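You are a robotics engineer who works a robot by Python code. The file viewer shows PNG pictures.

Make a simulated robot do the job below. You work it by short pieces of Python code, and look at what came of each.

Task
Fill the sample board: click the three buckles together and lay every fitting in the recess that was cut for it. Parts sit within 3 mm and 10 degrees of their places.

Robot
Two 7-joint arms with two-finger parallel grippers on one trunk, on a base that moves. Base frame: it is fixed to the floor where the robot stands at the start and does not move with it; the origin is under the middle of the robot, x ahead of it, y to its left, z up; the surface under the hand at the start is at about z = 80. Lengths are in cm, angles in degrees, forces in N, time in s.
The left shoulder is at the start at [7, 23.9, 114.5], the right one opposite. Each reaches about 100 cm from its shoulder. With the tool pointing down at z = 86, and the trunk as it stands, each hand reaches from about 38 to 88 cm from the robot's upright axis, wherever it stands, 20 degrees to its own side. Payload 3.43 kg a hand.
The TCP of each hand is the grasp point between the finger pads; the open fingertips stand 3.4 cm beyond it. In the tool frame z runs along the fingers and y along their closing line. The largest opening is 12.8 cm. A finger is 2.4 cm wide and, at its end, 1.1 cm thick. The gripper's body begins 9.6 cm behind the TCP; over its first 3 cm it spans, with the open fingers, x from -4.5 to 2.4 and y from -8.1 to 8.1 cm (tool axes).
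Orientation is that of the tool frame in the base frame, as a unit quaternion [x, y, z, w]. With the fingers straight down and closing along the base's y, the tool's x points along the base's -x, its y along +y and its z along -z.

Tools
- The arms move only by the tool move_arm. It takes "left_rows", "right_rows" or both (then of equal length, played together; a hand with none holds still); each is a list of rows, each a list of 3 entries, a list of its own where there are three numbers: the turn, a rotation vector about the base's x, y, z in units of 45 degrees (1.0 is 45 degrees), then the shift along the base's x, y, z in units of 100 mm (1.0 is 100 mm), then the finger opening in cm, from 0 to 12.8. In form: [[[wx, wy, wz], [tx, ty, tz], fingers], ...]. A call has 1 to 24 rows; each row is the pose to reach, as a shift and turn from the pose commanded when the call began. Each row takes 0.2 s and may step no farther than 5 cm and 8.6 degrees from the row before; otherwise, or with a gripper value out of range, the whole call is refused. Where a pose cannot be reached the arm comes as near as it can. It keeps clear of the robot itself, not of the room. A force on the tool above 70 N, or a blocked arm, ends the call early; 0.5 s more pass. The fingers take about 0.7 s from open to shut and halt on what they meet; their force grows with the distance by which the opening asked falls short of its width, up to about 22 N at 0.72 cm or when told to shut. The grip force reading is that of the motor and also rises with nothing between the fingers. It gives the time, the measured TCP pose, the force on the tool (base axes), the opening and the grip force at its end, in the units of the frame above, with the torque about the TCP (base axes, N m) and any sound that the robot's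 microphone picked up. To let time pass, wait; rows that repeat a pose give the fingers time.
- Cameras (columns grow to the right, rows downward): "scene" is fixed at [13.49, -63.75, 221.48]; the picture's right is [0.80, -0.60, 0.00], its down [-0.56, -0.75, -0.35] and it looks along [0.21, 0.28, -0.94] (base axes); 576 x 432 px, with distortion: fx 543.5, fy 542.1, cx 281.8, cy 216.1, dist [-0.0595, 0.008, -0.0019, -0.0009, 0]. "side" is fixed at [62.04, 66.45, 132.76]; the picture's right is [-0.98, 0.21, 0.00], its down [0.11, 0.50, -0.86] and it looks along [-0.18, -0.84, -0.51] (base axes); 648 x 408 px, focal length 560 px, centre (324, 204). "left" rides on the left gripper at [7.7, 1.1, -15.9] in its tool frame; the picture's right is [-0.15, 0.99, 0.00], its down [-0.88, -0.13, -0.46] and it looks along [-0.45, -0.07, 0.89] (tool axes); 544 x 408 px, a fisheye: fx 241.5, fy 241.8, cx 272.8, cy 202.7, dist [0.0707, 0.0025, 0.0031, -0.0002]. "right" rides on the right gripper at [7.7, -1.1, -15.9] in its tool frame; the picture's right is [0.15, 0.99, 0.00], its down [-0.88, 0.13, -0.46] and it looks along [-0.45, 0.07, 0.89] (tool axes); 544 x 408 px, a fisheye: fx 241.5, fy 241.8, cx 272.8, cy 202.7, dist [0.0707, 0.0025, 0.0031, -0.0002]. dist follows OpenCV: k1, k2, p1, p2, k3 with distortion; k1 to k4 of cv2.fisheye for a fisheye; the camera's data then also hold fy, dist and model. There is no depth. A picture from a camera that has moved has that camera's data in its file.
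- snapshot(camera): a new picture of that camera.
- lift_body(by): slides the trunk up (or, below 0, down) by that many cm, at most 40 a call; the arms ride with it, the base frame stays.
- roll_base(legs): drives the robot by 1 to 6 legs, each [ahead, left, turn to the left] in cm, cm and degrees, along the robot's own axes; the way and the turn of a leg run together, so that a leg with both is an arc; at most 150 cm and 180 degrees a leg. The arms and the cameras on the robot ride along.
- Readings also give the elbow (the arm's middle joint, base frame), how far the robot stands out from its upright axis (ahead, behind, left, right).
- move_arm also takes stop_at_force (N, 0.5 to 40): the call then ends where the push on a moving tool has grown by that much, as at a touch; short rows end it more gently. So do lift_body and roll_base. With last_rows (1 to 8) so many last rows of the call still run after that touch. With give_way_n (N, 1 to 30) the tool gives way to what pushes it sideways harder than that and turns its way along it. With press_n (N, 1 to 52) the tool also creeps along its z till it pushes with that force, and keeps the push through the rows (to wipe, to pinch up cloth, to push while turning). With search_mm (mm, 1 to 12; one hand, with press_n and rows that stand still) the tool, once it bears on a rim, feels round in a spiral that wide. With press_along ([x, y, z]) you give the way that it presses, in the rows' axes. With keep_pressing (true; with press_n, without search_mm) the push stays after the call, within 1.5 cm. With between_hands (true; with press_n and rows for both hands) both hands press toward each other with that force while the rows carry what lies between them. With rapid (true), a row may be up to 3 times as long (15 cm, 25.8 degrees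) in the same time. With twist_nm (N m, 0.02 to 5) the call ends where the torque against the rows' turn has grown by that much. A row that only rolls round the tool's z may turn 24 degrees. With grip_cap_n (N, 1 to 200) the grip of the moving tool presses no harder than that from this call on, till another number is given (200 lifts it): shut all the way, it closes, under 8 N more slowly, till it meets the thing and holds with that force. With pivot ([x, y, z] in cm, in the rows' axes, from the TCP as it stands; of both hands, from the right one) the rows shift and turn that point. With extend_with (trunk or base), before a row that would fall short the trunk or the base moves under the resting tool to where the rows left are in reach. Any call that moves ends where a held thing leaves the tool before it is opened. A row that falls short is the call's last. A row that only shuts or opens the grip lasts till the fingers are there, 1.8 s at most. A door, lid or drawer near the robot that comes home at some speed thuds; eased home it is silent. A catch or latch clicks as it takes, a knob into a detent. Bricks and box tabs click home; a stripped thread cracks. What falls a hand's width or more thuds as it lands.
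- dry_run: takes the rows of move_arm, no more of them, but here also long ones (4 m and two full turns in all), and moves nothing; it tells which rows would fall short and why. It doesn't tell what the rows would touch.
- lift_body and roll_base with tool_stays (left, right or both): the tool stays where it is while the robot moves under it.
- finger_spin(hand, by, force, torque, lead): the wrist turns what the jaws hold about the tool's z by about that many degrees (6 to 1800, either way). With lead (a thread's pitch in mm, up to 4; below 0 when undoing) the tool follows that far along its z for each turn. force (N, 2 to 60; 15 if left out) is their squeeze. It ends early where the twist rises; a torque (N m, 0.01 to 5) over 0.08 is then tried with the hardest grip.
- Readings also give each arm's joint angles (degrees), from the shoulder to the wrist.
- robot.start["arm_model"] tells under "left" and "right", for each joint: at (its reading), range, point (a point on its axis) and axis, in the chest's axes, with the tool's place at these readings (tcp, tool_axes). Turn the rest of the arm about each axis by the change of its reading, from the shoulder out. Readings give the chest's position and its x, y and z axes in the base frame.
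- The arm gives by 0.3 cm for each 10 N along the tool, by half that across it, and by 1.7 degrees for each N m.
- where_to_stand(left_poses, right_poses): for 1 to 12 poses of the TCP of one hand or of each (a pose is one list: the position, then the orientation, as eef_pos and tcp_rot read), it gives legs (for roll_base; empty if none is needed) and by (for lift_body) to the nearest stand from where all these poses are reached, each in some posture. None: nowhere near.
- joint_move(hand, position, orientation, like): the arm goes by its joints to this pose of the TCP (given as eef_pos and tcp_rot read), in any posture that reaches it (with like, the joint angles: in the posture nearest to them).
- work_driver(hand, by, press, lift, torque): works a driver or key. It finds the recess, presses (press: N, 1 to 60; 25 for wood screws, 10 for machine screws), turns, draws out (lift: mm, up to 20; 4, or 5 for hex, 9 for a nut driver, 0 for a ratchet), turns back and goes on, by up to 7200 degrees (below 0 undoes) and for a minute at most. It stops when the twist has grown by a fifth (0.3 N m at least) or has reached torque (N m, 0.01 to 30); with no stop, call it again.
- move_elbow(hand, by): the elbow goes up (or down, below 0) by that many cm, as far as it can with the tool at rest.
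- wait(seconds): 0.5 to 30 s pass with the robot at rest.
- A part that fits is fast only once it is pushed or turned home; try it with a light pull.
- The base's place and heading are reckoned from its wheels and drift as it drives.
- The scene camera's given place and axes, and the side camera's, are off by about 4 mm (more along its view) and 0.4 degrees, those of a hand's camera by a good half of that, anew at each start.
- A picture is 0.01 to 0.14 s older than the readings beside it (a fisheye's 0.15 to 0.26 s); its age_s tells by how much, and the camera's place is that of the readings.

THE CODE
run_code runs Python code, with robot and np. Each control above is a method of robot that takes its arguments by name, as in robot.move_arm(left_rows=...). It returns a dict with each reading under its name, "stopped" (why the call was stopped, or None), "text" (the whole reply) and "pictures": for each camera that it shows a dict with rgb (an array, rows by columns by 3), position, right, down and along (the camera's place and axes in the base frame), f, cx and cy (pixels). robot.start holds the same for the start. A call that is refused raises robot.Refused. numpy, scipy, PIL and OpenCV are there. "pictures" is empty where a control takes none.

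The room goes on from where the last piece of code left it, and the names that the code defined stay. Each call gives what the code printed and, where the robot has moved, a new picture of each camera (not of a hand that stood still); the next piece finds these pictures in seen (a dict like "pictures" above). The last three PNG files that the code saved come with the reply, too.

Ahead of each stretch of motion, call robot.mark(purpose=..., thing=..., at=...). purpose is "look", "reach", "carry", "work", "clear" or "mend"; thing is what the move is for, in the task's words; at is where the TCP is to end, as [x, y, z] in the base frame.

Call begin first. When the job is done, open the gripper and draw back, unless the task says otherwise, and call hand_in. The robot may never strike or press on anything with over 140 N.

Request:
begin()

```text
The code runs in /workdir/runs/start0.
time_s: 0.0
left_eef_pos: [63.74, 1.71, 107.18]
left_tcp_rot: [0.0, 1.0, 0.001, -0.001]
left_contact_force: [-0.2, -0.4, -0.1]
left_ft_torque: [-0.04, -0.01, 0.02]
left_finger_gap: 12.79
left_finger_force: 0.2
left_joint angles: [99.4, 13.7, -78.6, 80.7, -83.0, 104.7, -111.2]
left_elbow: [48.68, 31.23, 122.24]
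right_eef_pos: [39.67, -46.76, 105.91]
right_tcp_rot: [-0.001, 1.0, 0.0, -0.001]
right_contact_force: [0.3, 0.3, 0.2]
right_ft_torque: [-0.01, -0.05, 0.0]
right_finger_gap: 12.79
right_finger_force: 0.0
right_joint angles: [0.6, 111.3, 9.8, 124.3, -66.7, 86.2, -144.8]
right_elbow: [9.9, -63.92, 130.77]
trunk travel left (down, up): [-62.5, 31.5]
robot x, y, heading: [-0.03, -0.28, 0.2]
stands out: [68.9, 29.9, 38.4, 72.5]
chest position: [0.42, -0.26, 114.51]
chest axes: [[1.0, 0.0, -0.0035], [0.0, 1.0, 0.0017], [0.0035, -0.0017, 1.0]]
at 0 s; pictures: scene, right, left, side
```

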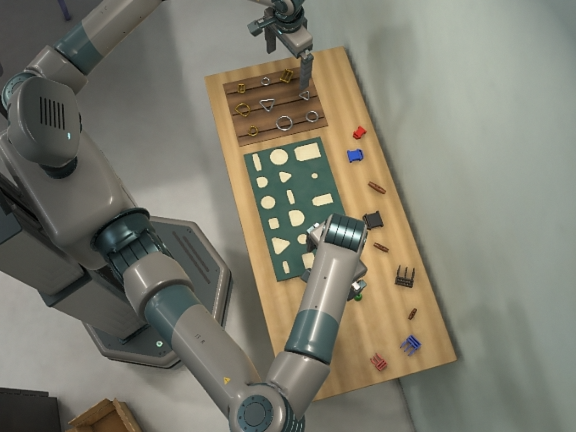

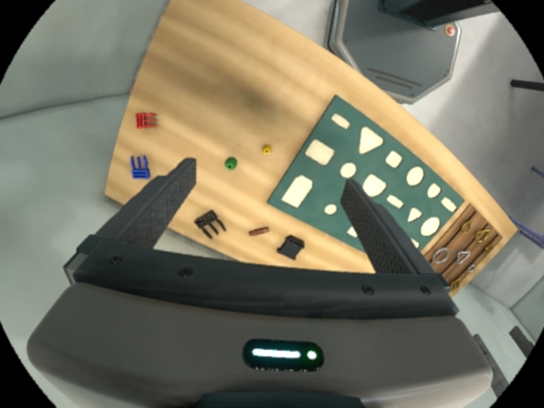

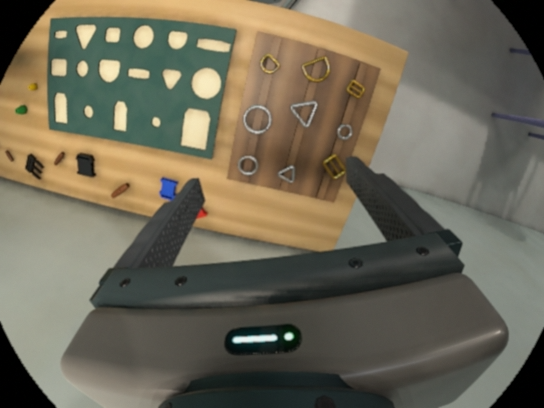

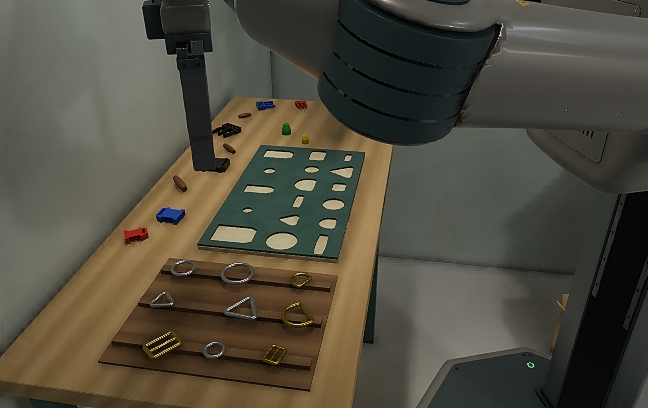

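```python
import cv2, os
from PIL import Image
print(robot.start.keys())
for k,p in robot.start['pictures'].items():
    print(k,{a:(b if a!='rgb' else b.shape) for a,b in p.items()})
print(robot.start['arm_model'])
def up(p,box,s,name):
    im=Image.fromarray(p['rgb']).crop(box)
    im=im.resize((int(im.width*s),int(im.height*s)),Image.LANCZOS)
    im.save(name)
P=robot.start['pictures']
up(P['scene'],(190,30,480,410),3.5,'a.png')
up(P['side'],(80,80,420,400),4,'b.png')
up(P['left'],(0,0,420,260),3.5,'c.png')
```

```text
dict_keys(['stopped', 'text', 'time_s', 'left_eef_pos', 'left_tcp_rot', 'left_contact_force', 'left_ft_torque', 'left_finger_gap', 'left_finger_force', 'left_joint angles', 'left_elbow', 'right_eef_pos', 'right_tcp_rot', 'right_contact_force', 'right_ft_torque', 'right_finger_gap', 'right_finger_force', 'right_joint angles', 'right_elbow', 'trunk travel left (down, up)', 'robot x, y, heading', 'stands out', 'chest position', 'chest axes', 'pictures', 'arm_model'])
scene {'position': array([ 13.49, -63.75, 221.48]), 'right': array([ 0.8003, -0.5995,  0.    ]), 'down': array([-0.5612, -0.7492, -0.3517]), 'along': array([ 0.2109,  0.2815, -0.9361]), 'f': 543.5, 'cx': 281.8, 'cy': 216.1, 'fy': 542.1, 'dist': array([-0.0595,  0.008 , -0.0019, -0.0009,  0.    ]), 'model': 'radial', 'age_s': 0.096, 'rgb': (432, 576, 3)}
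right {'position': array([ 32.06, -48.02, 121.79]), 'right': array([-0.1475,  0.9891,  0.0023]), 'down': array([0.8809, 0.1303, 0.4551]), 'along': array([ 0.4499,  0.0691, -0.8904]), 'f': 241.5, 'cx': 272.8, 'cy': 202.7, 'fy': 241.8, 'dist': array([ 0.0707,  0.0025,  0.0031, -0.0002]), 'model': 'fisheye', 'age_s': 0.183, 'rgb': (408, 544, 3)}
left {'position': array([ 56.31,   2.71, 123.19]), 'right': array([0.1474, 0.9891, 0.0016]), 'down': array([ 0.8803, -0.1319,  0.4556]), 'along': array([ 0.4509, -0.0657, -0.8902]), 'f': 241.5, 'cx': 272.8, 'cy': 202.7, 'fy': 241.8, 'dist': array([ 0.0707,  0.0025,  0.0031, -0.0002]), 'model': 'fisheye', 'age_s': 0.215, 'rgb': (408, 544, 3)}
side {'position': array([ 62.04,  66.45, 132.76]), 'right': array([-0.9787,  0.2054,  0.    ]), 'down': array([ 0.1056,  0.5031, -0.8578]), 'along': array([-0.1762, -0.8395, -0.514 ]), 'f': 560.5, 'cx': 324.0, 'cy': 204.0, 'age_s': 0.069, 'rgb': (408, 648, 3)}
{'left': {'at': [99.41, 13.66, -78.64, 80.71, -83.02, 104.67, -111.16], 'range': [[-66.0, 170.0], [-23.0, 147.0], [-147.0, 147.0], [2.0, 144.0], [-164.0, 164.0], [-115.0, 115.0], [-172.0, 172.0]], 'point': [[6.6, 16.53, 0.03], [6.6, 24.14, 0.02], [18.91, 27.18, 2.1], [48.28, 31.16, 7.72], [55.01, 22.71, 10.89], [62.96, 2.08, 16.79], [62.99, 2.06, 11.29]], 'axis': [[0.0, -1.0, 0.0017], [-0.167, 0.0017, 0.986], [-0.9581, -0.2364, -0.1619], [0.2096, -0.193, -0.9585], [-0.3475, 0.9016, -0.2576], [0.9327, 0.3607, 0.0045], [-0.0058, 0.0026, 1.0]], 'slides': [False, False, False, False, False, False, False], 'tcp': [63.1, 2.02, -6.81], 'tool_axes': [[-1.0, 0.0002, -0.0058], [0.0003, 1.0, -0.0026], [0.0058, -0.0026, -1.0]]}, 'right': {'at': [0.59, 111.31, 9.85, 124.28, -66.71, 86.19, -144.79], 'range': [[-66.0, 170.0], [-23.0, 147.0], [-147.0, 147.0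], [2.0, 144.0], [-164.0, 164.0], [-115.0, 115.0], [-172.0, 172.0]], 'point': [[6.6, -16.13, 0.09], [6.6, -23.75, 0.1], [6.53, -35.71, 4.79], [9.59, -63.42, 16.3], [20.16, -59.62, 16.93], [38.82, -46.43, 15.49], [38.85, -46.44, 9.99]], 'axis': [[0.0, -1.0, 0.0017], [-0.9999, 0.0, -0.0138], [-0.005, -0.931, 0.3651], [-0.1837, 0.3597, 0.9148], [0.815, 0.576, -0.0628], [-0.5774, 0.8165, -0.0048], [0.0057, -0.0019, -1.0]], 'slides': [False, False, False, False, False, False, False], 'tcp': [38.95, -46.48, -8.11], 'tool_axes': [[-1.0, -0.001, -0.0057], [-0.001, 1.0, -0.0019], [0.0057, -0.0019, -1.0]]}}
at 0 s; pictures: a.png, b.png, c.png
```

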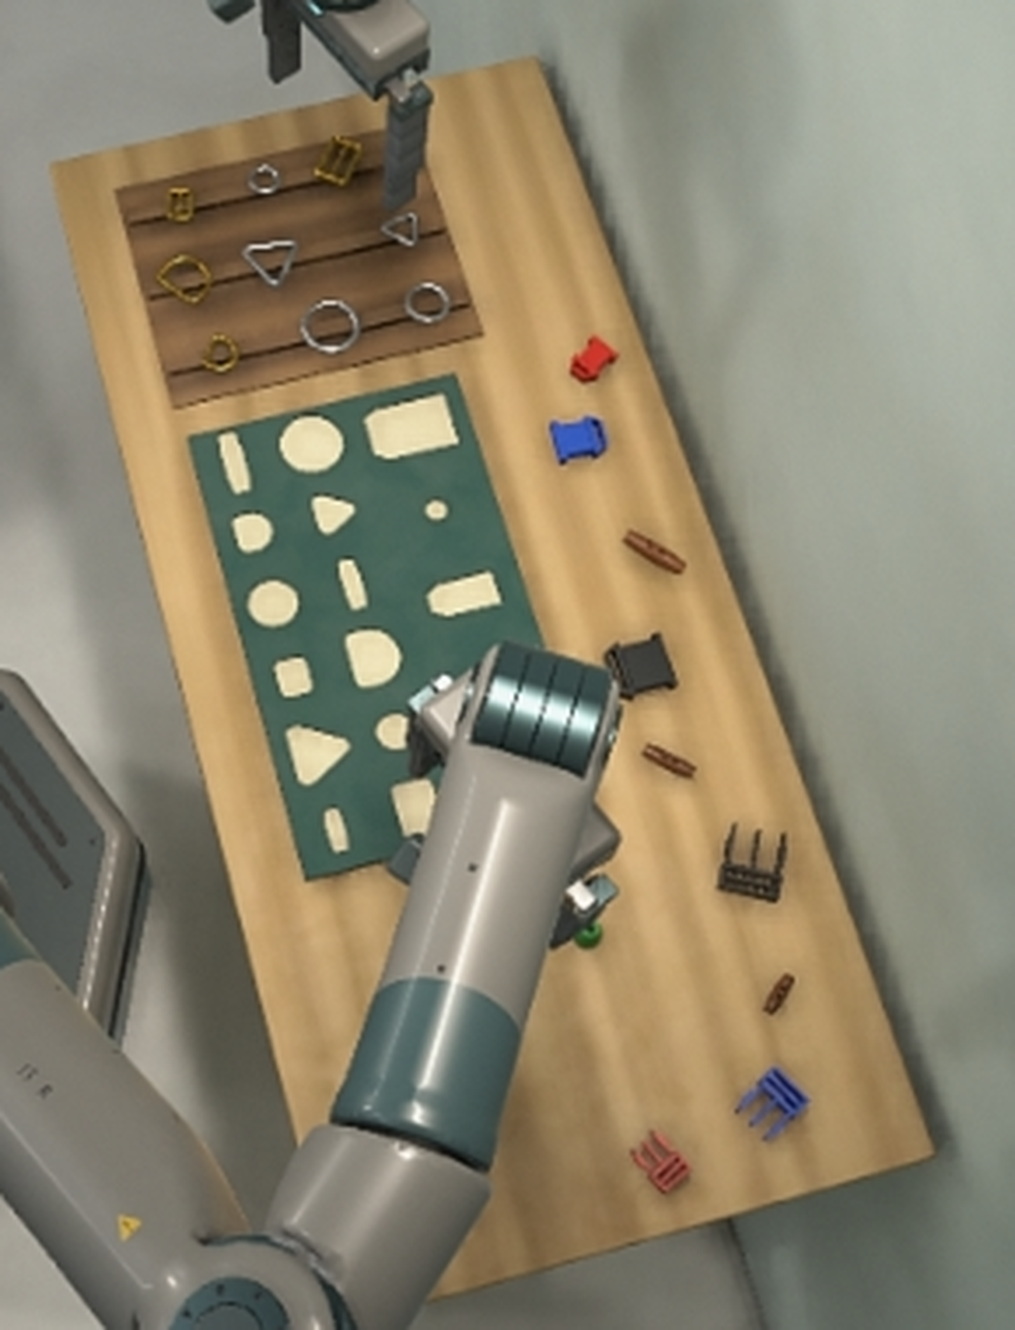

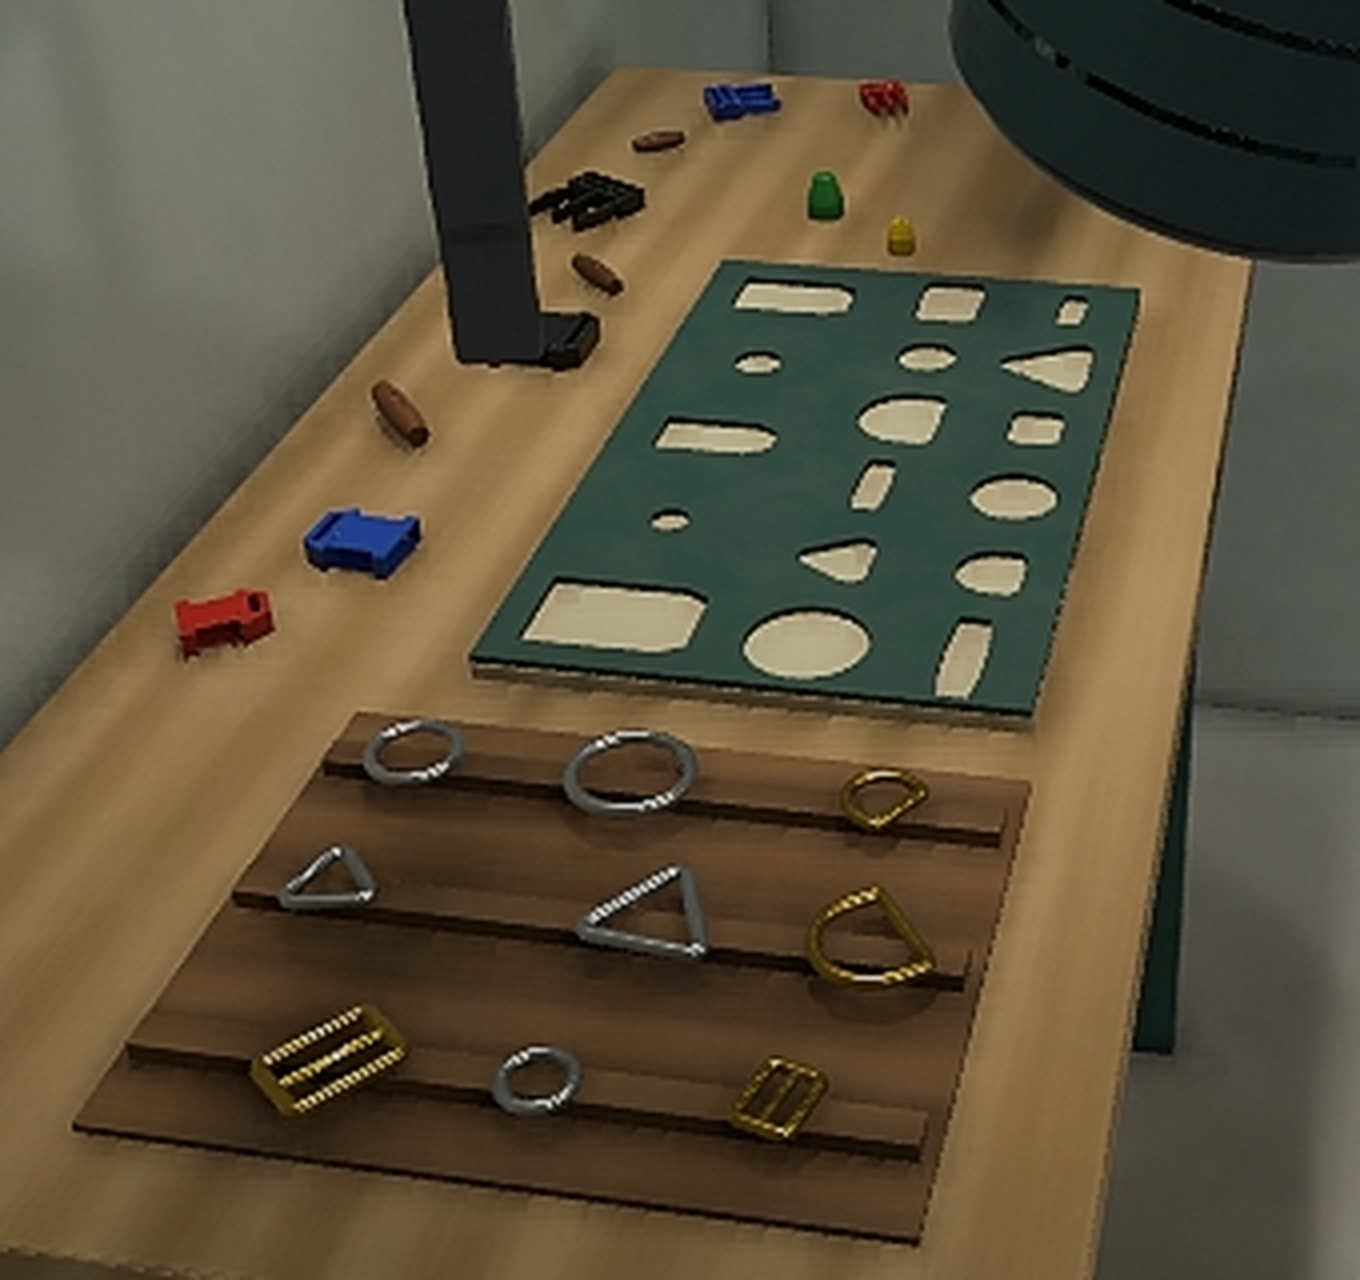

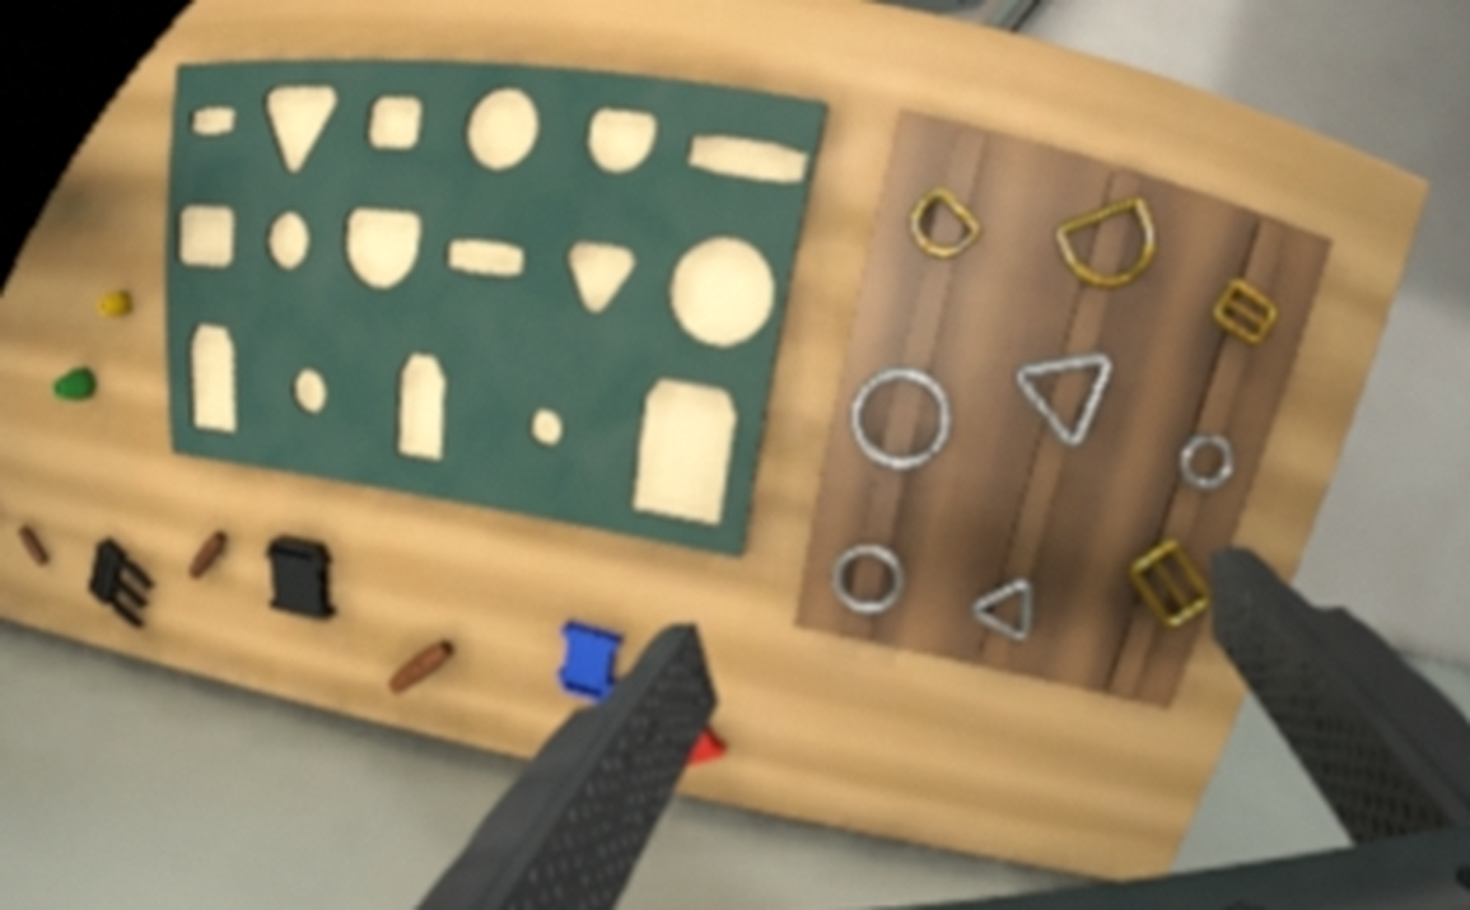

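```python
from scipy.spatial.transform import Rotation as Rot
from scipy.optimize import least_squares
def proj(p,X):
    X=np.asarray(X,float); d=X-p['position']
    x=d@p['right']; y=d@p['down']; z=d@p['along']
    m=p.get('model'); fx=p['f']; fy=p.get('fy',fx)
    if m=='fisheye':
        r=np.hypot(x,y)+1e-12; th=np.arctan2(r,z); k=p['dist']
        td=th*(1+k[0]*th**2+k[1]*th**4+k[2]*th**6+k[3]*th**8)
        u=x/r*td; v=y/r*td
    else:
        u=x/z; v=y/z
        if m=='radial':
            k1,k2,p1,p2,k3=p['dist']; r2=u*u+v*v; g=1+k1*r2+k2*r2**2+k3*r2**3
            u,v=u*g+2*p1*u*v+p2*(r2+2*u*u), v*g+p1*(r2+2*v*v)+2*p2*u*v
    return np.stack([fx*u+p['cx'],fy*v+p['cy']],-1)
def ray(p,uv):
    uv=np.asarray(uv,float); m=p.get('model'); fx=p['f']; fy=p.get('fy',fx)
    a=(uv[...,0]-p['cx'])/fx; b=(uv[...,1]-p['cy'])/fy
    if m=='fisheye':
        td=np.hypot(a,b)+1e-12; th=td.copy(); k=p['dist']
        for i in range(20):
            th=th-(th*(1+k[0]*th**2+k[1]*th**4+k[2]*th**6+k[3]*th**8)-td)/(1+3*k[0]*th**2+5*k[1]*th**4+7*k[2]*th**6+9*k[3]*th**8)
        x=np.sin(th)*a/td; y=np.sin(th)*b/td; z=np.cos(th)
    else:
        x,y=a,b
        if m=='radial':
            k1,k2,p1,p2,k3=p['dist']
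            for i in range(20):
                r2=x*x+y*y; g=1+k1*r2+k2*r2**2+k3*r2**3
                x,y=(a-2*p1*x*y-p2*(r2+2*x*x))/g,(b-p1*(r2+2*y*y)-2*p2*x*y)/g
        z=np.ones_like(x)
    d=np.asarray(x)[...,None]*p['right']+np.asarray(y)[...,None]*p['down']+np.asarray(z)[...,None]*p['along']
    return d/np.linalg.norm(d,axis=-1,keepdims=True)
def hit(p,uv,z):
    d=ray(p,uv); t=(z-p['position'][2])/d[...,2]
    return p['position']+d*np.asarray(t)[...,None]
def tri(obs):
    A=np.zeros((3,3)); b=np.zeros(3)
    for p,uv in obs:
        d=ray(p,uv); M=np.eye(3)-np.outer(d,d); A+=M; b+=M@p['position']
    X=np.linalg.solve(A,b)
    return X,[np.round(proj(p,X)-uv,1) for p,uv in obs]
def ortho(p,xr,yr,z,s):
    # picture up = +x, picture left = +y ; s px per cm
    xs=xr[1]-(np.arange(int(round((xr[1]-xr[0])*s)))+.5)/s
    ys=yr[1]-(np.arange(int(round((yr[1]-yr[0])*s)))+.5)/s
    X,Y=np.meshgrid(xs,ys,indexing='ij')
    uv=proj(p,np.stack([X,Y,np.full_like(X,z)],-1)).astype(np.float32)
    return cv2.remap(p['rgb'],uv[...,0],uv[...,1],cv2.INTER_CUBIC)
def grid(im,xr,yr,s,step=5):
    im=im.copy()
    for x in np.arange(np.ceil(xr[0]/step)*step,xr[1],step):
        r=int(round((xr[1]-x)*s-.5)); 
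        ov=im.copy(); cv2.line(ov,(0,r),(im.shape[1],r),(255,255,255),1); im=cv2.addWeighted(ov,.3,im,.7,0)
        cv2.putText(im,'%g'%x,(2,r-2),0,.4,(255,255,0),1)
    for y in np.arange(np.ceil(yr[0]/step)*step,yr[1],step):
        c=int(round((yr[1]-y)*s-.5))
        ov=im.copy(); cv2.line(ov,(c,0),(c,im.shape[0]),(255,255,255),1); im=cv2.addWeighted(ov,.3,im,.7,0)
        cv2.putText(im,'%g'%y,(c+2,12),0,.4,(255,255,0),1)
    return im
def save(im,n): Image.fromarray(im).save(n)
xr=(30,90); yr=(-80,35)
for n,k in zip('abc',['scene','left','right']):
    save(grid(ortho(P[k],xr,yr,80,13),xr,yr,13),n+'.png')
```

```text
at 0 s; pictures: a.png, b.png, c.png
```

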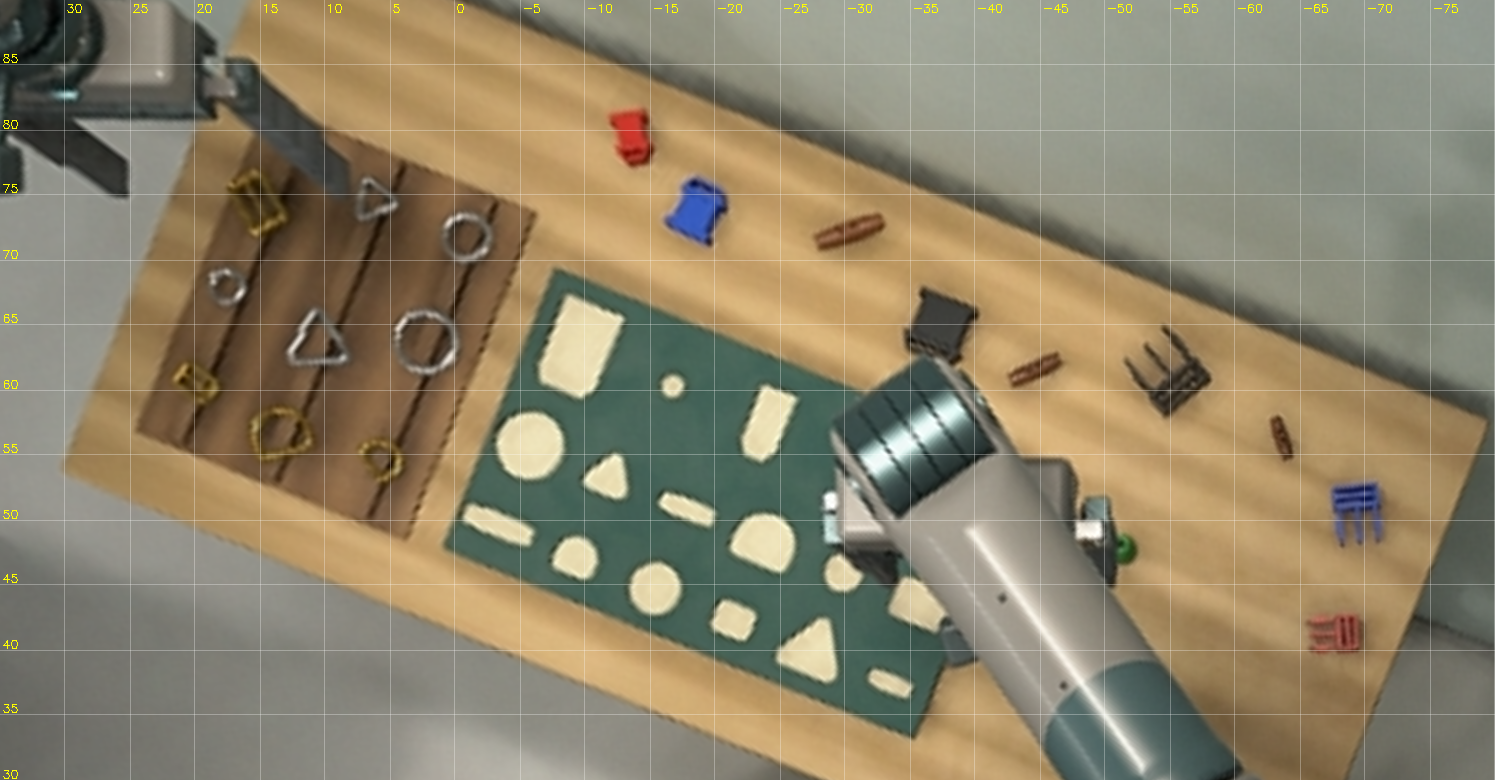

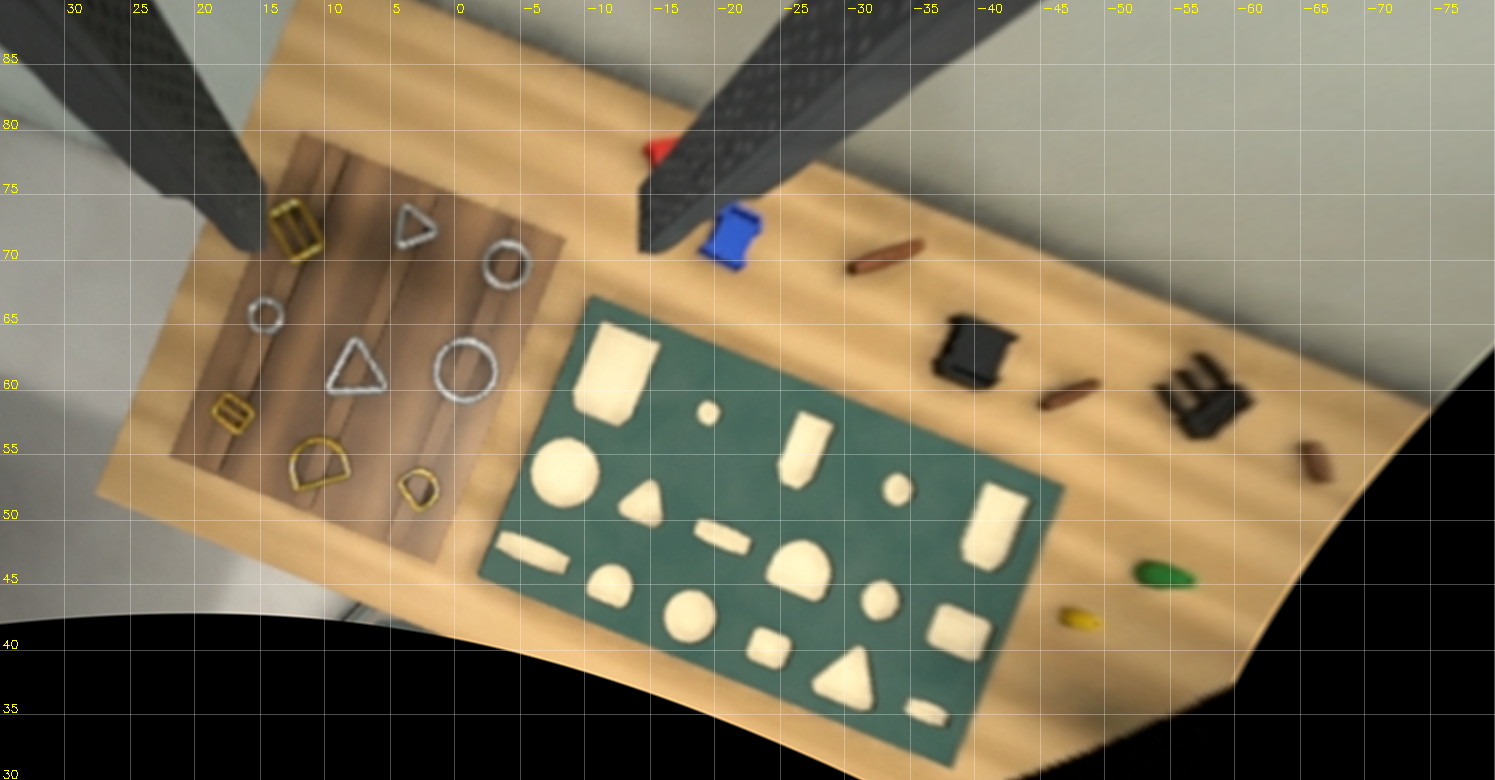

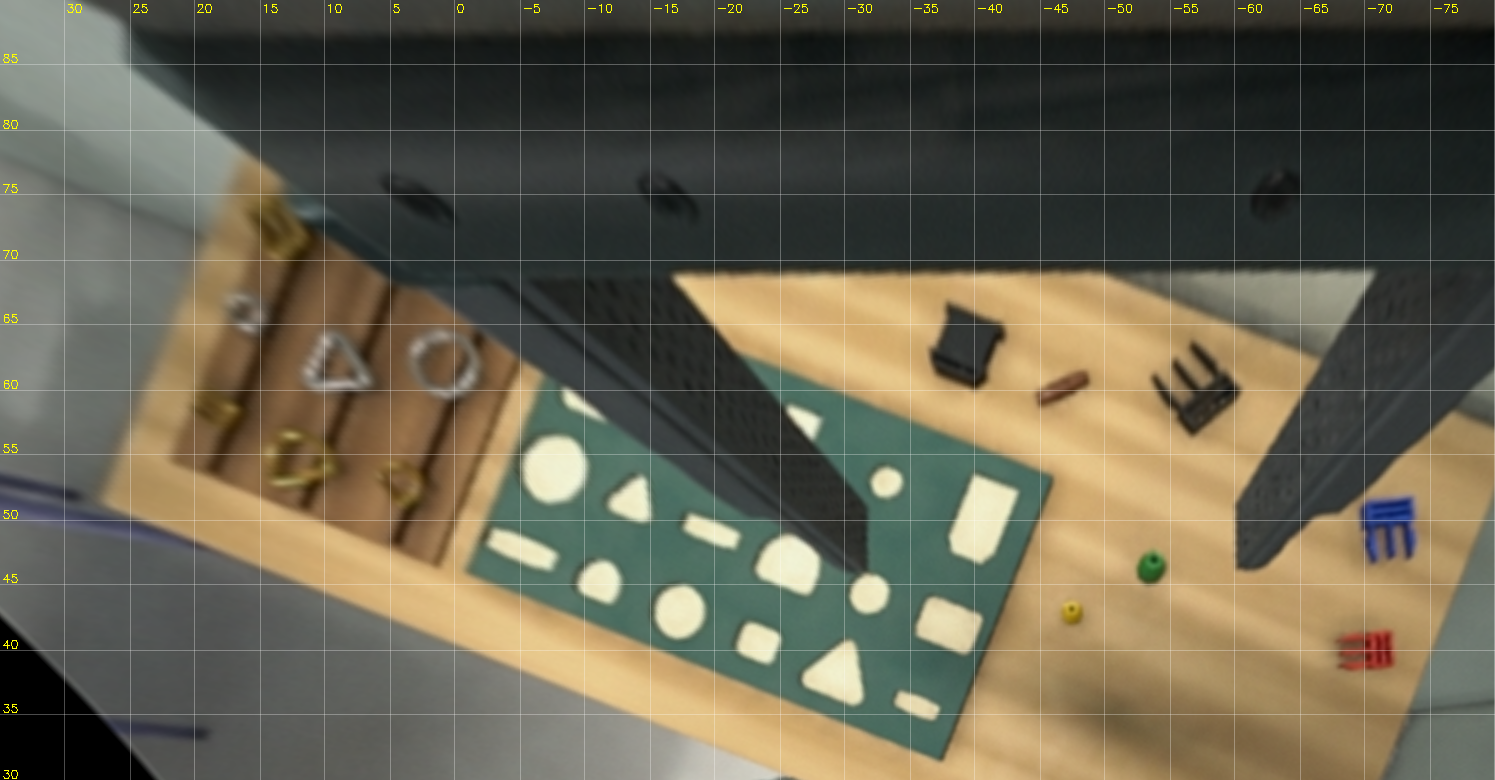

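```python
import copy, pickle
def crop(p,c,h,s):
    M=np.array([[s,0,h*s-c[0]*s],[0,s,h*s-c[1]*s]],float)
    return cv2.warpAffine(p['rgb'],M,(int(2*h*s),int(2*h*s)),flags=cv2.INTER_CUBIC)
# several snapshots, averaged against grain
def avg(cam,n=6):
    ps=[robot.snapshot(camera=cam) for i in range(n)]
    ps=[q['pictures'][cam] for q in ps]
    p=dict(ps[-1]); p['rgb']=np.clip(np.mean([q['rgb'].astype(float) for q in ps],0)+.5,0,255).astype(np.uint8)
    return p,np.std([q['rgb'].astype(float) for q in ps],0).mean()
r=robot.snapshot(camera='side'); print(r.keys(), r['text'])
A={}
for c in ['scene','side','left','right']:
    A[c],sd=avg(c); print(c,sd,A[c]['position'])
items={'redF':(77.7,-16),'blueF':(72,-21),'blackF':(63,-39.5),'blackM':(60,-57),'blueM':(49.5,-71.5),'redM':(40,-70)}
rows=[]
for c,h in [('scene',16),('side',24),('right',24),('left',24)]:
    row=[]
    for k,(x,y) in items.items():
        off=np.array([2,2.5,0]) if c=='scene' else 0
        row.append(crop(A[c],proj(A[c],np.array([x,y,80.5])+off),h,120/h))
    rows.append(np.hstack(row))
save(np.vstack(rows),'a.png')
```

```text
dict_keys(['stopped', 'text', 'taken', 'pictures']) taken
scene 0.6628078344661908 [ 13.49 -63.75 221.48]
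side 0.6601024653186283 [ 62.04  66.45 132.76]
left 5.875724489289422 [ 56.31   2.71 123.19]
right 7.832731843858629 [ 32.06 -48.02 121.79]
at 0 s; pictures: a.png
```

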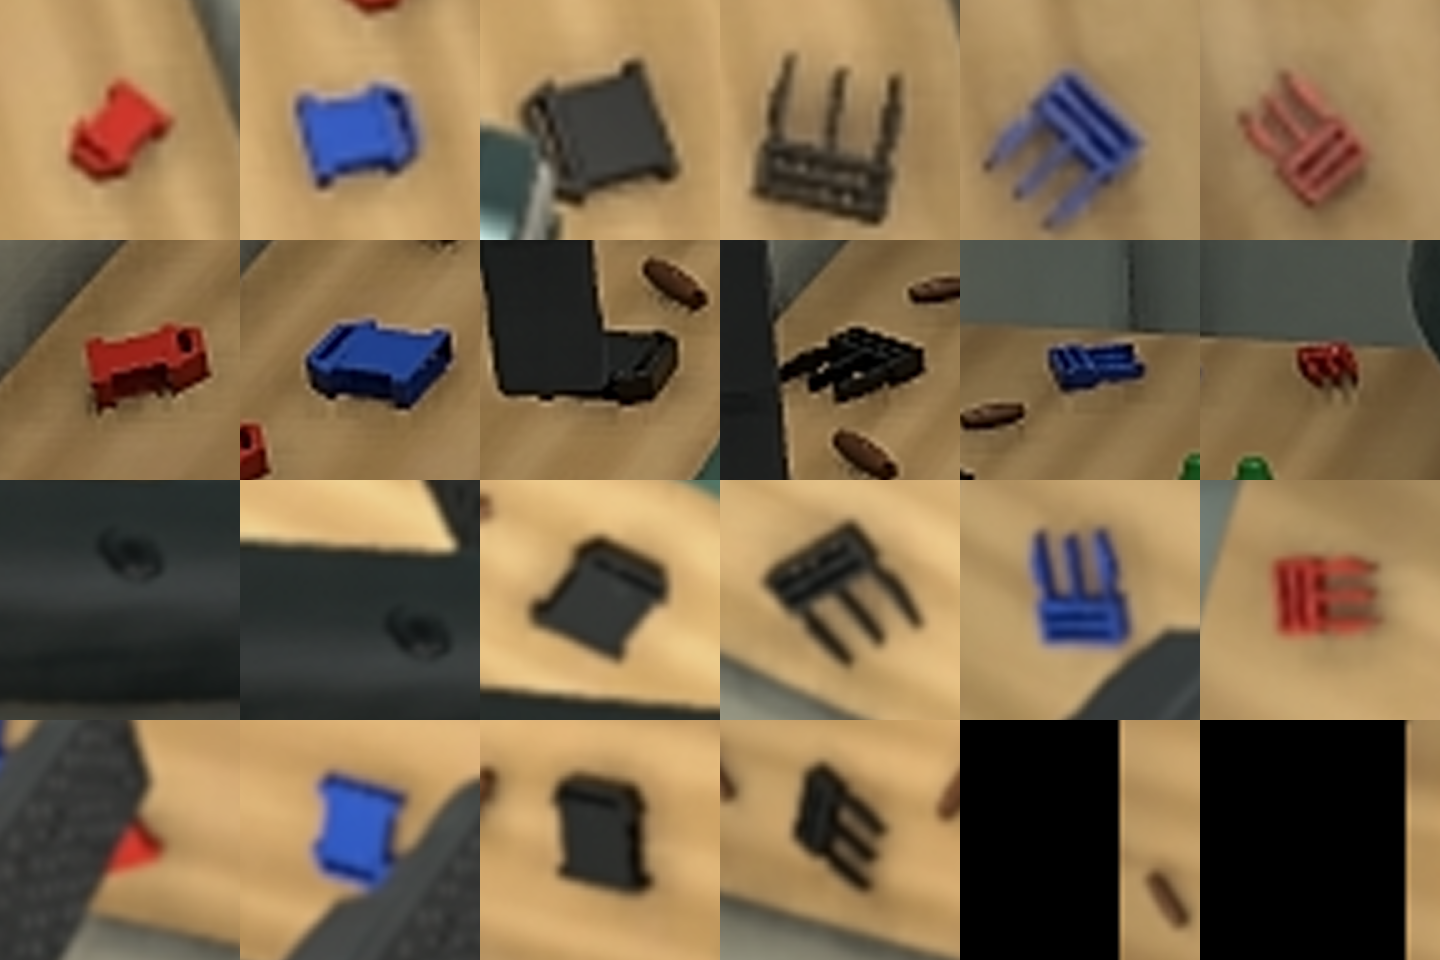

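```python
for c in ['left','right']:
    print([np.round(robot.snapshot(camera=c)['pictures'][c]['rgb'].mean((0,1)),1) for i in range(4)], P[c]['rgb'].mean((0,1)))
from scipy import ndimage as ndi
REC0={'bkL':(61.3,-12.3),'bellS':(58.3,-19.5),'bkS':(55.4,-26.8),'bellL':(52.5,-34),'bkM':(49.6,-41.4),
 'oL':(53.7,-8.5),'triS':(51.1,-14.6),'togM':(48.8,-20.6),'dL':(46.1,-26.5),'oS':(43.8,-32.7),'slL':(41.4,-38.7),
 'togL':(47.6,-6),'dS':(45,-11.9),'oM':(42.6,-18.1),'slS':(40.2,-24.2),'triL':(37.6,-30.2),'togS':(35.3,-36.3)}
def blobs(p,z,xr=(25,75),yr=(-52,8),s=20):
    im=ortho(p,xr,yr,z,s).astype(float)
    R_,G_,B_=im[...,0],im[...,1],im[...,2]
    green=(G_>R_+12)&(G_>B_-3)&(G_<140)&(G_>30)
    cream=(R_>135)&(B_>0.66*R_)&(R_>=B_+12)&(G_>0.86*R_)
    lab,n=ndi.label(cream); out=[]
    for i,sl in enumerate(ndi.find_objects(lab)):
        sl=tuple(slice(max(a.start-20,0),a.stop+20) for a in sl)
        m=lab[sl]==i+1
        if m.sum()<.8*s*s or m.sum()>50*s*s: continue
        dt=ndi.distance_transform_edt(~m)
        ring=(dt>9)&(dt<14)
        ring&=~ndi.binary_dilation((lab[sl]>0)&~m,iterations=9)
        fr=green[sl][ring].mean()
        if fr<.93: continue
        core=ndi.distance_transform_edt(m)>4
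        if core.sum()<5: continue
        hi=np.median(R_[sl][core]); lo=np.median(R_[sl][ring])
        mm=(R_[sl]>(hi+lo)/2)&(dt<8)
        mm=ndi.binary_fill_holes(mm)
        r_,c_=ndi.center_of_mass(mm)
        X=np.array([xr[1]-(r_+sl[0].start+.5)/s,yr[1]-(c_+sl[1].start+.5)/s,z])
        cs=max(cv2.findContours(mm.astype(np.uint8),cv2.RETR_EXTERNAL,cv2.CHAIN_APPROX_NONE)[0],key=len)[:,0,:]
        C=np.stack([xr[1]-(cs[:,1]+sl[0].start+.5)/s,yr[1]-(cs[:,0]+sl[1].start+.5)/s],1)
        out.append(dict(X=X,uv=proj(p,X),area=mm.sum()/s/s,C=C))
    return out
def name_blobs(bl,off=(0,0),tol=2.2,ref=None):
    ref=ref or REC0; o={}
    for b in bl:
        k=min(ref,key=lambda k:np.hypot(*(b['X'][:2]-off-np.array(ref[k][:2]))))
        if np.hypot(*(b['X'][:2]-off-np.array(ref[k][:2])))<tol: o[k]=b
    return o
B={}
for c in A:
    B[c]=name_blobs(blobs(A[c],80.5),off=(2,2.5) if c=='scene' else (0,0),tol=2.6)
    print(c,len(B[c]))
for k in REC0:
    print(k,*[(c,np.round(B[c][k]['X'][:2],2).tolist(),round(B[c][k]['area'],1)) for c in B if k in B[c]])
```

```text
[array([107.3, 101.6,  85.1]), array([113.5, 107.5,  90.1]), array([109.8, 104. ,  87.1]), array([119.4, 113.2,  95. ])] [118.04024744 112.02013048  94.0936689 ]
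[array([100.7,  98.1,  82.7]), array([115.6, 112.7,  95.3]), array([114.6, 111.7,  94.5]), array([109.9, 107.1,  90.5])] [105.85504073 103.2883191   87.29125667]
scene 13
side 0
left 14
right 12
bkL ('scene', [63.11, -9.73], np.float64(31.9)) ('left', [61.15, -12.09], np.float64(32.4))
bellS ('scene', [60.11, -16.92], np.float64(2.1)) ('left', [58.2, -19.23], np.float64(2.2))
bkS ('scene', [57.29, -24.17], np.float64(14.6)) ('left', [55.39, -26.46], np.float64(14.3))
bellL ('left', [52.37, -33.61], np.float64(3.9)) ('right', [52.62, -33.4], np.float64(4.1))
bkM ('left', [49.57, -40.84], np.float64(20.3)) ('right', [49.84, -40.63], np.float64(21.7))
oL ('scene', [55.57, -6.0], np.float64(20.5)) ('right', [53.64, -8.16], np.float64(19.4))
triS ('scene', [53.1, -12.0], np.float64(7.7)) ('left', [51.24, -14.29], np.float64(7.7)) ('right', [51.21, -14.09], np.float64(7.3))
togM ('scene', [50.69, -18.05], np.float64(6.0)) ('left', [48.8, -20.3], np.float64(6.3)) ('right', [48.89, -20.11], np.float64(6.1))
dL ('scene', [48.18, -23.99], np.float64(16.0)) ('left', [46.28, -26.24], np.float64(15.7))
oS ('left', [43.96, -32.26], np.float64(6.2))
slL ('right', [41.79, -38.1], np.float64(14.4))
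togL ('scene', [49.49, -3.56], np.float64(8.9)) ('right', [47.54, -5.7], np.float64(8.8))
dS ('scene', [46.97, -9.51], np.float64(8.3)) ('left', [45.09, -11.81], np.float64(8.2)) ('right', [45.07, -11.64], np.float64(7.7))
oM ('scene', [44.61, -15.58], np.float64(12.0)) ('left', [42.75, -17.82], np.float64(11.9)) ('right', [42.8, -17.67], np.float64(11.8))
slS ('scene', [42.17, -21.59], np.float64(7.3)) ('left', [40.33, -23.81], np.float64(7.3)) ('right', [40.43, -23.66], np.float64(7.3))
triL ('scene', [39.73, -27.58], np.float64(14.3)) ('left', [37.85, -29.79], np.float64(13.6)) ('right', [38.01, -29.65], np.float64(14.3))
togS ('scene', [37.34, -33.58], np.float64(4.2)) ('left', [35.48, -35.77], np.float64(4.0)) ('right', [35.67, -35.7], np.float64(4.3))
at 0 s; pictures: none, as the robot has not moved
```

```python
def blob_at(p,c,z,h=5.5,s=25,dbg=False):
    xr=(c[0]-h,c[0]+h); yr=(c[1]-h,c[1]+h)
    im=ortho(p,xr,yr,z,s).astype(float); R_,G_,B_=im[...,0],im[...,1],im[...,2]
    n=im.shape[0]; m0=n//2
    hi=np.median(R_[m0-5:m0+5,m0-5:m0+5]); 
    hb=np.median(B_[m0-5:m0+5,m0-5:m0+5])
    green=(G_>R_*1.15)&(G_>B_-4)&(G_>20)
    if green.sum()<2000 or hi<110 or hb<0.62*hi: return None
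    lo=np.median(R_[green])
    lab,_=ndi.label(R_>(hi+lo)/2); i=lab[m0,m0]
    if i==0: return None
    m=ndi.binary_fill_holes(lab==i)
    if m[0].any() or m[-1].any() or m[:,0].any() or m[:,-1].any(): return None
    dt=ndi.distance_transform_edt(~m)
    ring=(dt>.3*s)&(dt<.42*s)
    gfr=((G_>R_*1.08)&(G_>B_*0.99))[ring].mean()
    r_,c_=ndi.center_of_mass(m)
    X=np.array([xr[1]-(r_+.5)/s,yr[1]-(c_+.5)/s,z])
    cs=max(cv2.findContours(m.astype(np.uint8),cv2.RETR_EXTERNAL,cv2.CHAIN_APPROX_NONE)[0],key=len)[:,0,:]
    C=np.stack([xr[1]-(cs[:,1]+.5)/s,yr[1]-(cs[:,0]+.5)/s],1)
    sol=m.sum()/max(cv2.contourArea(cv2.convexHull(cs)),1)
    return dict(X=X,uv=proj(p,X),area=m.sum()/s/s,C=C,gfr=gfr,sol=sol)
offs={'scene':(1.9,2.5),'left':(0,.3),'right':(0,.5),'side':(0,0)}
save(grid(ortho(A['side'],(30,90),(-80,35),80.5,13),(30,90),(-80,35),13),'a.png')
for c in A:
    B[c]={}
    for k,v in REC0.items():
        b=blob_at(A[c],np.array(v)+offs[c],80.5)
        if b is not None: B[c][k]=b
    print(c,[(k,round(b['area'],1),round(b['gfr'],2),round(b['sol'],2)) for k,b in B[c].items()])
```

```text
scene [('bkL', np.float64(31.8), np.float64(1.0), np.float64(0.98)), ('bellS', np.float64(2.2), np.float64(1.0), np.float64(1.03)), ('bkS', np.float64(14.6), np.float64(1.0), np.float64(0.98)), ('oL', np.float64(20.5), np.float64(0.96), np.float64(1.0)), ('triS', np.float64(7.7), np.float64(1.0), np.float64(0.99)), ('togM', np.float64(6.0), np.float64(1.0), np.float64(0.99)), ('dL', np.float64(15.9), np.float64(1.0), np.float64(1.0)), ('oS', np.float64(5.6), np.float64(0.75), np.float64(1.0)), ('slL', np.float64(11.4), np.float64(0.53), np.float64(0.98)), ('togL', np.float64(8.9), np.float64(0.9), np.float64(0.98)), ('dS', np.float64(8.3), np.float64(1.0), np.float64(1.0)), ('oM',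 np.float64(11.9), np.float64(1.0), np.float64(1.01)), ('slS', np.float64(7.3), np.float64(1.0), np.float64(0.99)), ('triL', np.float64(14.3), np.float64(1.0), np.float64(0.99)), ('togS', np.float64(4.2), np.float64(1.0), np.float64(1.01))]
side [('bkL', np.float64(28.1), np.float64(0.95), np.float64(0.98)), ('bellS', np.float64(1.3), np.float64(0.9), np.float64(1.0)), ('bkS', np.float64(11.5), np.float64(0.88), np.float64(0.96)), ('bellL', np.float64(2.7), np.float64(0.94), np.float64(0.97)), ('bkM', np.float64(17.1), np.float64(0.9), np.float64(0.96)), ('oL', np.float64(18.3), np.float64(0.99), np.float64(0.99)), ('triS', np.float64(6.1), np.float64(0.94), np.float64(0.98)), ('togM', np.float64(4.9), np.float64(0.96), np.float64(0.98)), ('dL', np.float64(13.6), np.float64(0.96), np.float64(0.98)), ('oS', np.float64(4.9), np.float64(0.9), np.float64(0.98)), ('slL', np.float64(11.8), np.float64(0.86), np.float64(0.97)), ('togL', np.float64(7.9), np.float64(0.98), np.float64(0.97)), ('dS', np.float64(6.7), np.float64(0.94), np.float64(0.99)), ('oM', np.float64(10.0), np.float64(0.93), np.float64(0.99)), ('slS', np.float64(5.8), np.float64(0.92), np.float64(0.98)), ('triL', np.float64(11.4), np.float64(0.89), np.float64(0.97)), ('togS', np.float64(3.1), np.float64(0.93), np.float64(0.97))]
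left [('bkL', np.float64(32.3), np.float64(1.0), np.float64(0.99)), ('bellS', np.float64(2.2), np.float64(1.0), np.float64(1.02)), ('bkS', np.float64(14.2), np.float64(1.0), np.float64(0.99)), ('bellL', np.float64(3.8), np.float64(1.0), np.float64(1.02)), ('bkM', np.float64(20.2), np.float64(0.88), np.float64(0.99)), ('oL', np.float64(20.9), np.float64(1.0), np.float64(1.01)), ('triS', np.float64(7.7), np.float64(1.0), np.float64(1.0)), ('togM', np.float64(6.3), np.float64(1.0), np.float64(1.0)), ('dL', np.float64(15.7), np.float64(1.0), np.float64(1.0)), ('oS', np.float64(6.1), np.float64(0.98), np.float64(1.01)), ('slL', np.float64(13.3), np.float64(0.84), np.float64(1.0)), ('togL', np.float64(8.8), np.float64(0.92), np.float64(1.0)), ('dS', np.float64(8.2), np.float64(1.0), np.float64(1.01)), ('oM', np.float64(11.9), np.float64(1.0), np.float64(1.01)), ('slS', np.float64(7.1), np.float64(1.0), np.float64(1.01)), ('triL', np.float64(13.5), np.float64(1.0), np.float64(1.0)), ('togS', np.float64(4.0), np.float64(0.97), np.float64(1.01))]
right [('bellL', np.float64(4.1), np.float64(1.0), np.float64(1.02)), ('bkM', np.float64(21.7), np.float64(1.0), np.float64(0.99)), ('oL', np.float64(19.4), np.float64(0.93), np.float64(1.0)), ('triS', np.float64(7.3), np.float64(1.0), np.float64(1.0)), ('togM', np.float64(6.1), np.float64(1.0), np.float64(1.0)), ('dL', np.float64(15.4), np.float64(0.82), np.float64(1.0)), ('oS', np.float64(6.8), np.float64(0.98), np.float64(1.01)), ('slL', np.float64(14.3), np.float64(1.0), np.float64(1.0)), ('togL', np.float64(8.8), np.float64(0.9), np.float64(1.0)), ('dS', np.float64(7.7), np.float64(1.0), np.float64(1.01)), ('oM', np.float64(11.8), np.float64(1.0), np.float64(1.01)), ('slS', np.float64(7.3), np.float64(1.0), np.float64(1.0)), ('triL',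 np.float64(14.3), np.float64(1.0), np.float64(1.0)), ('togS', np.float64(4.3), np.float64(1.0), np.float64(1.01))]
at 0 s; pictures: a.png
```

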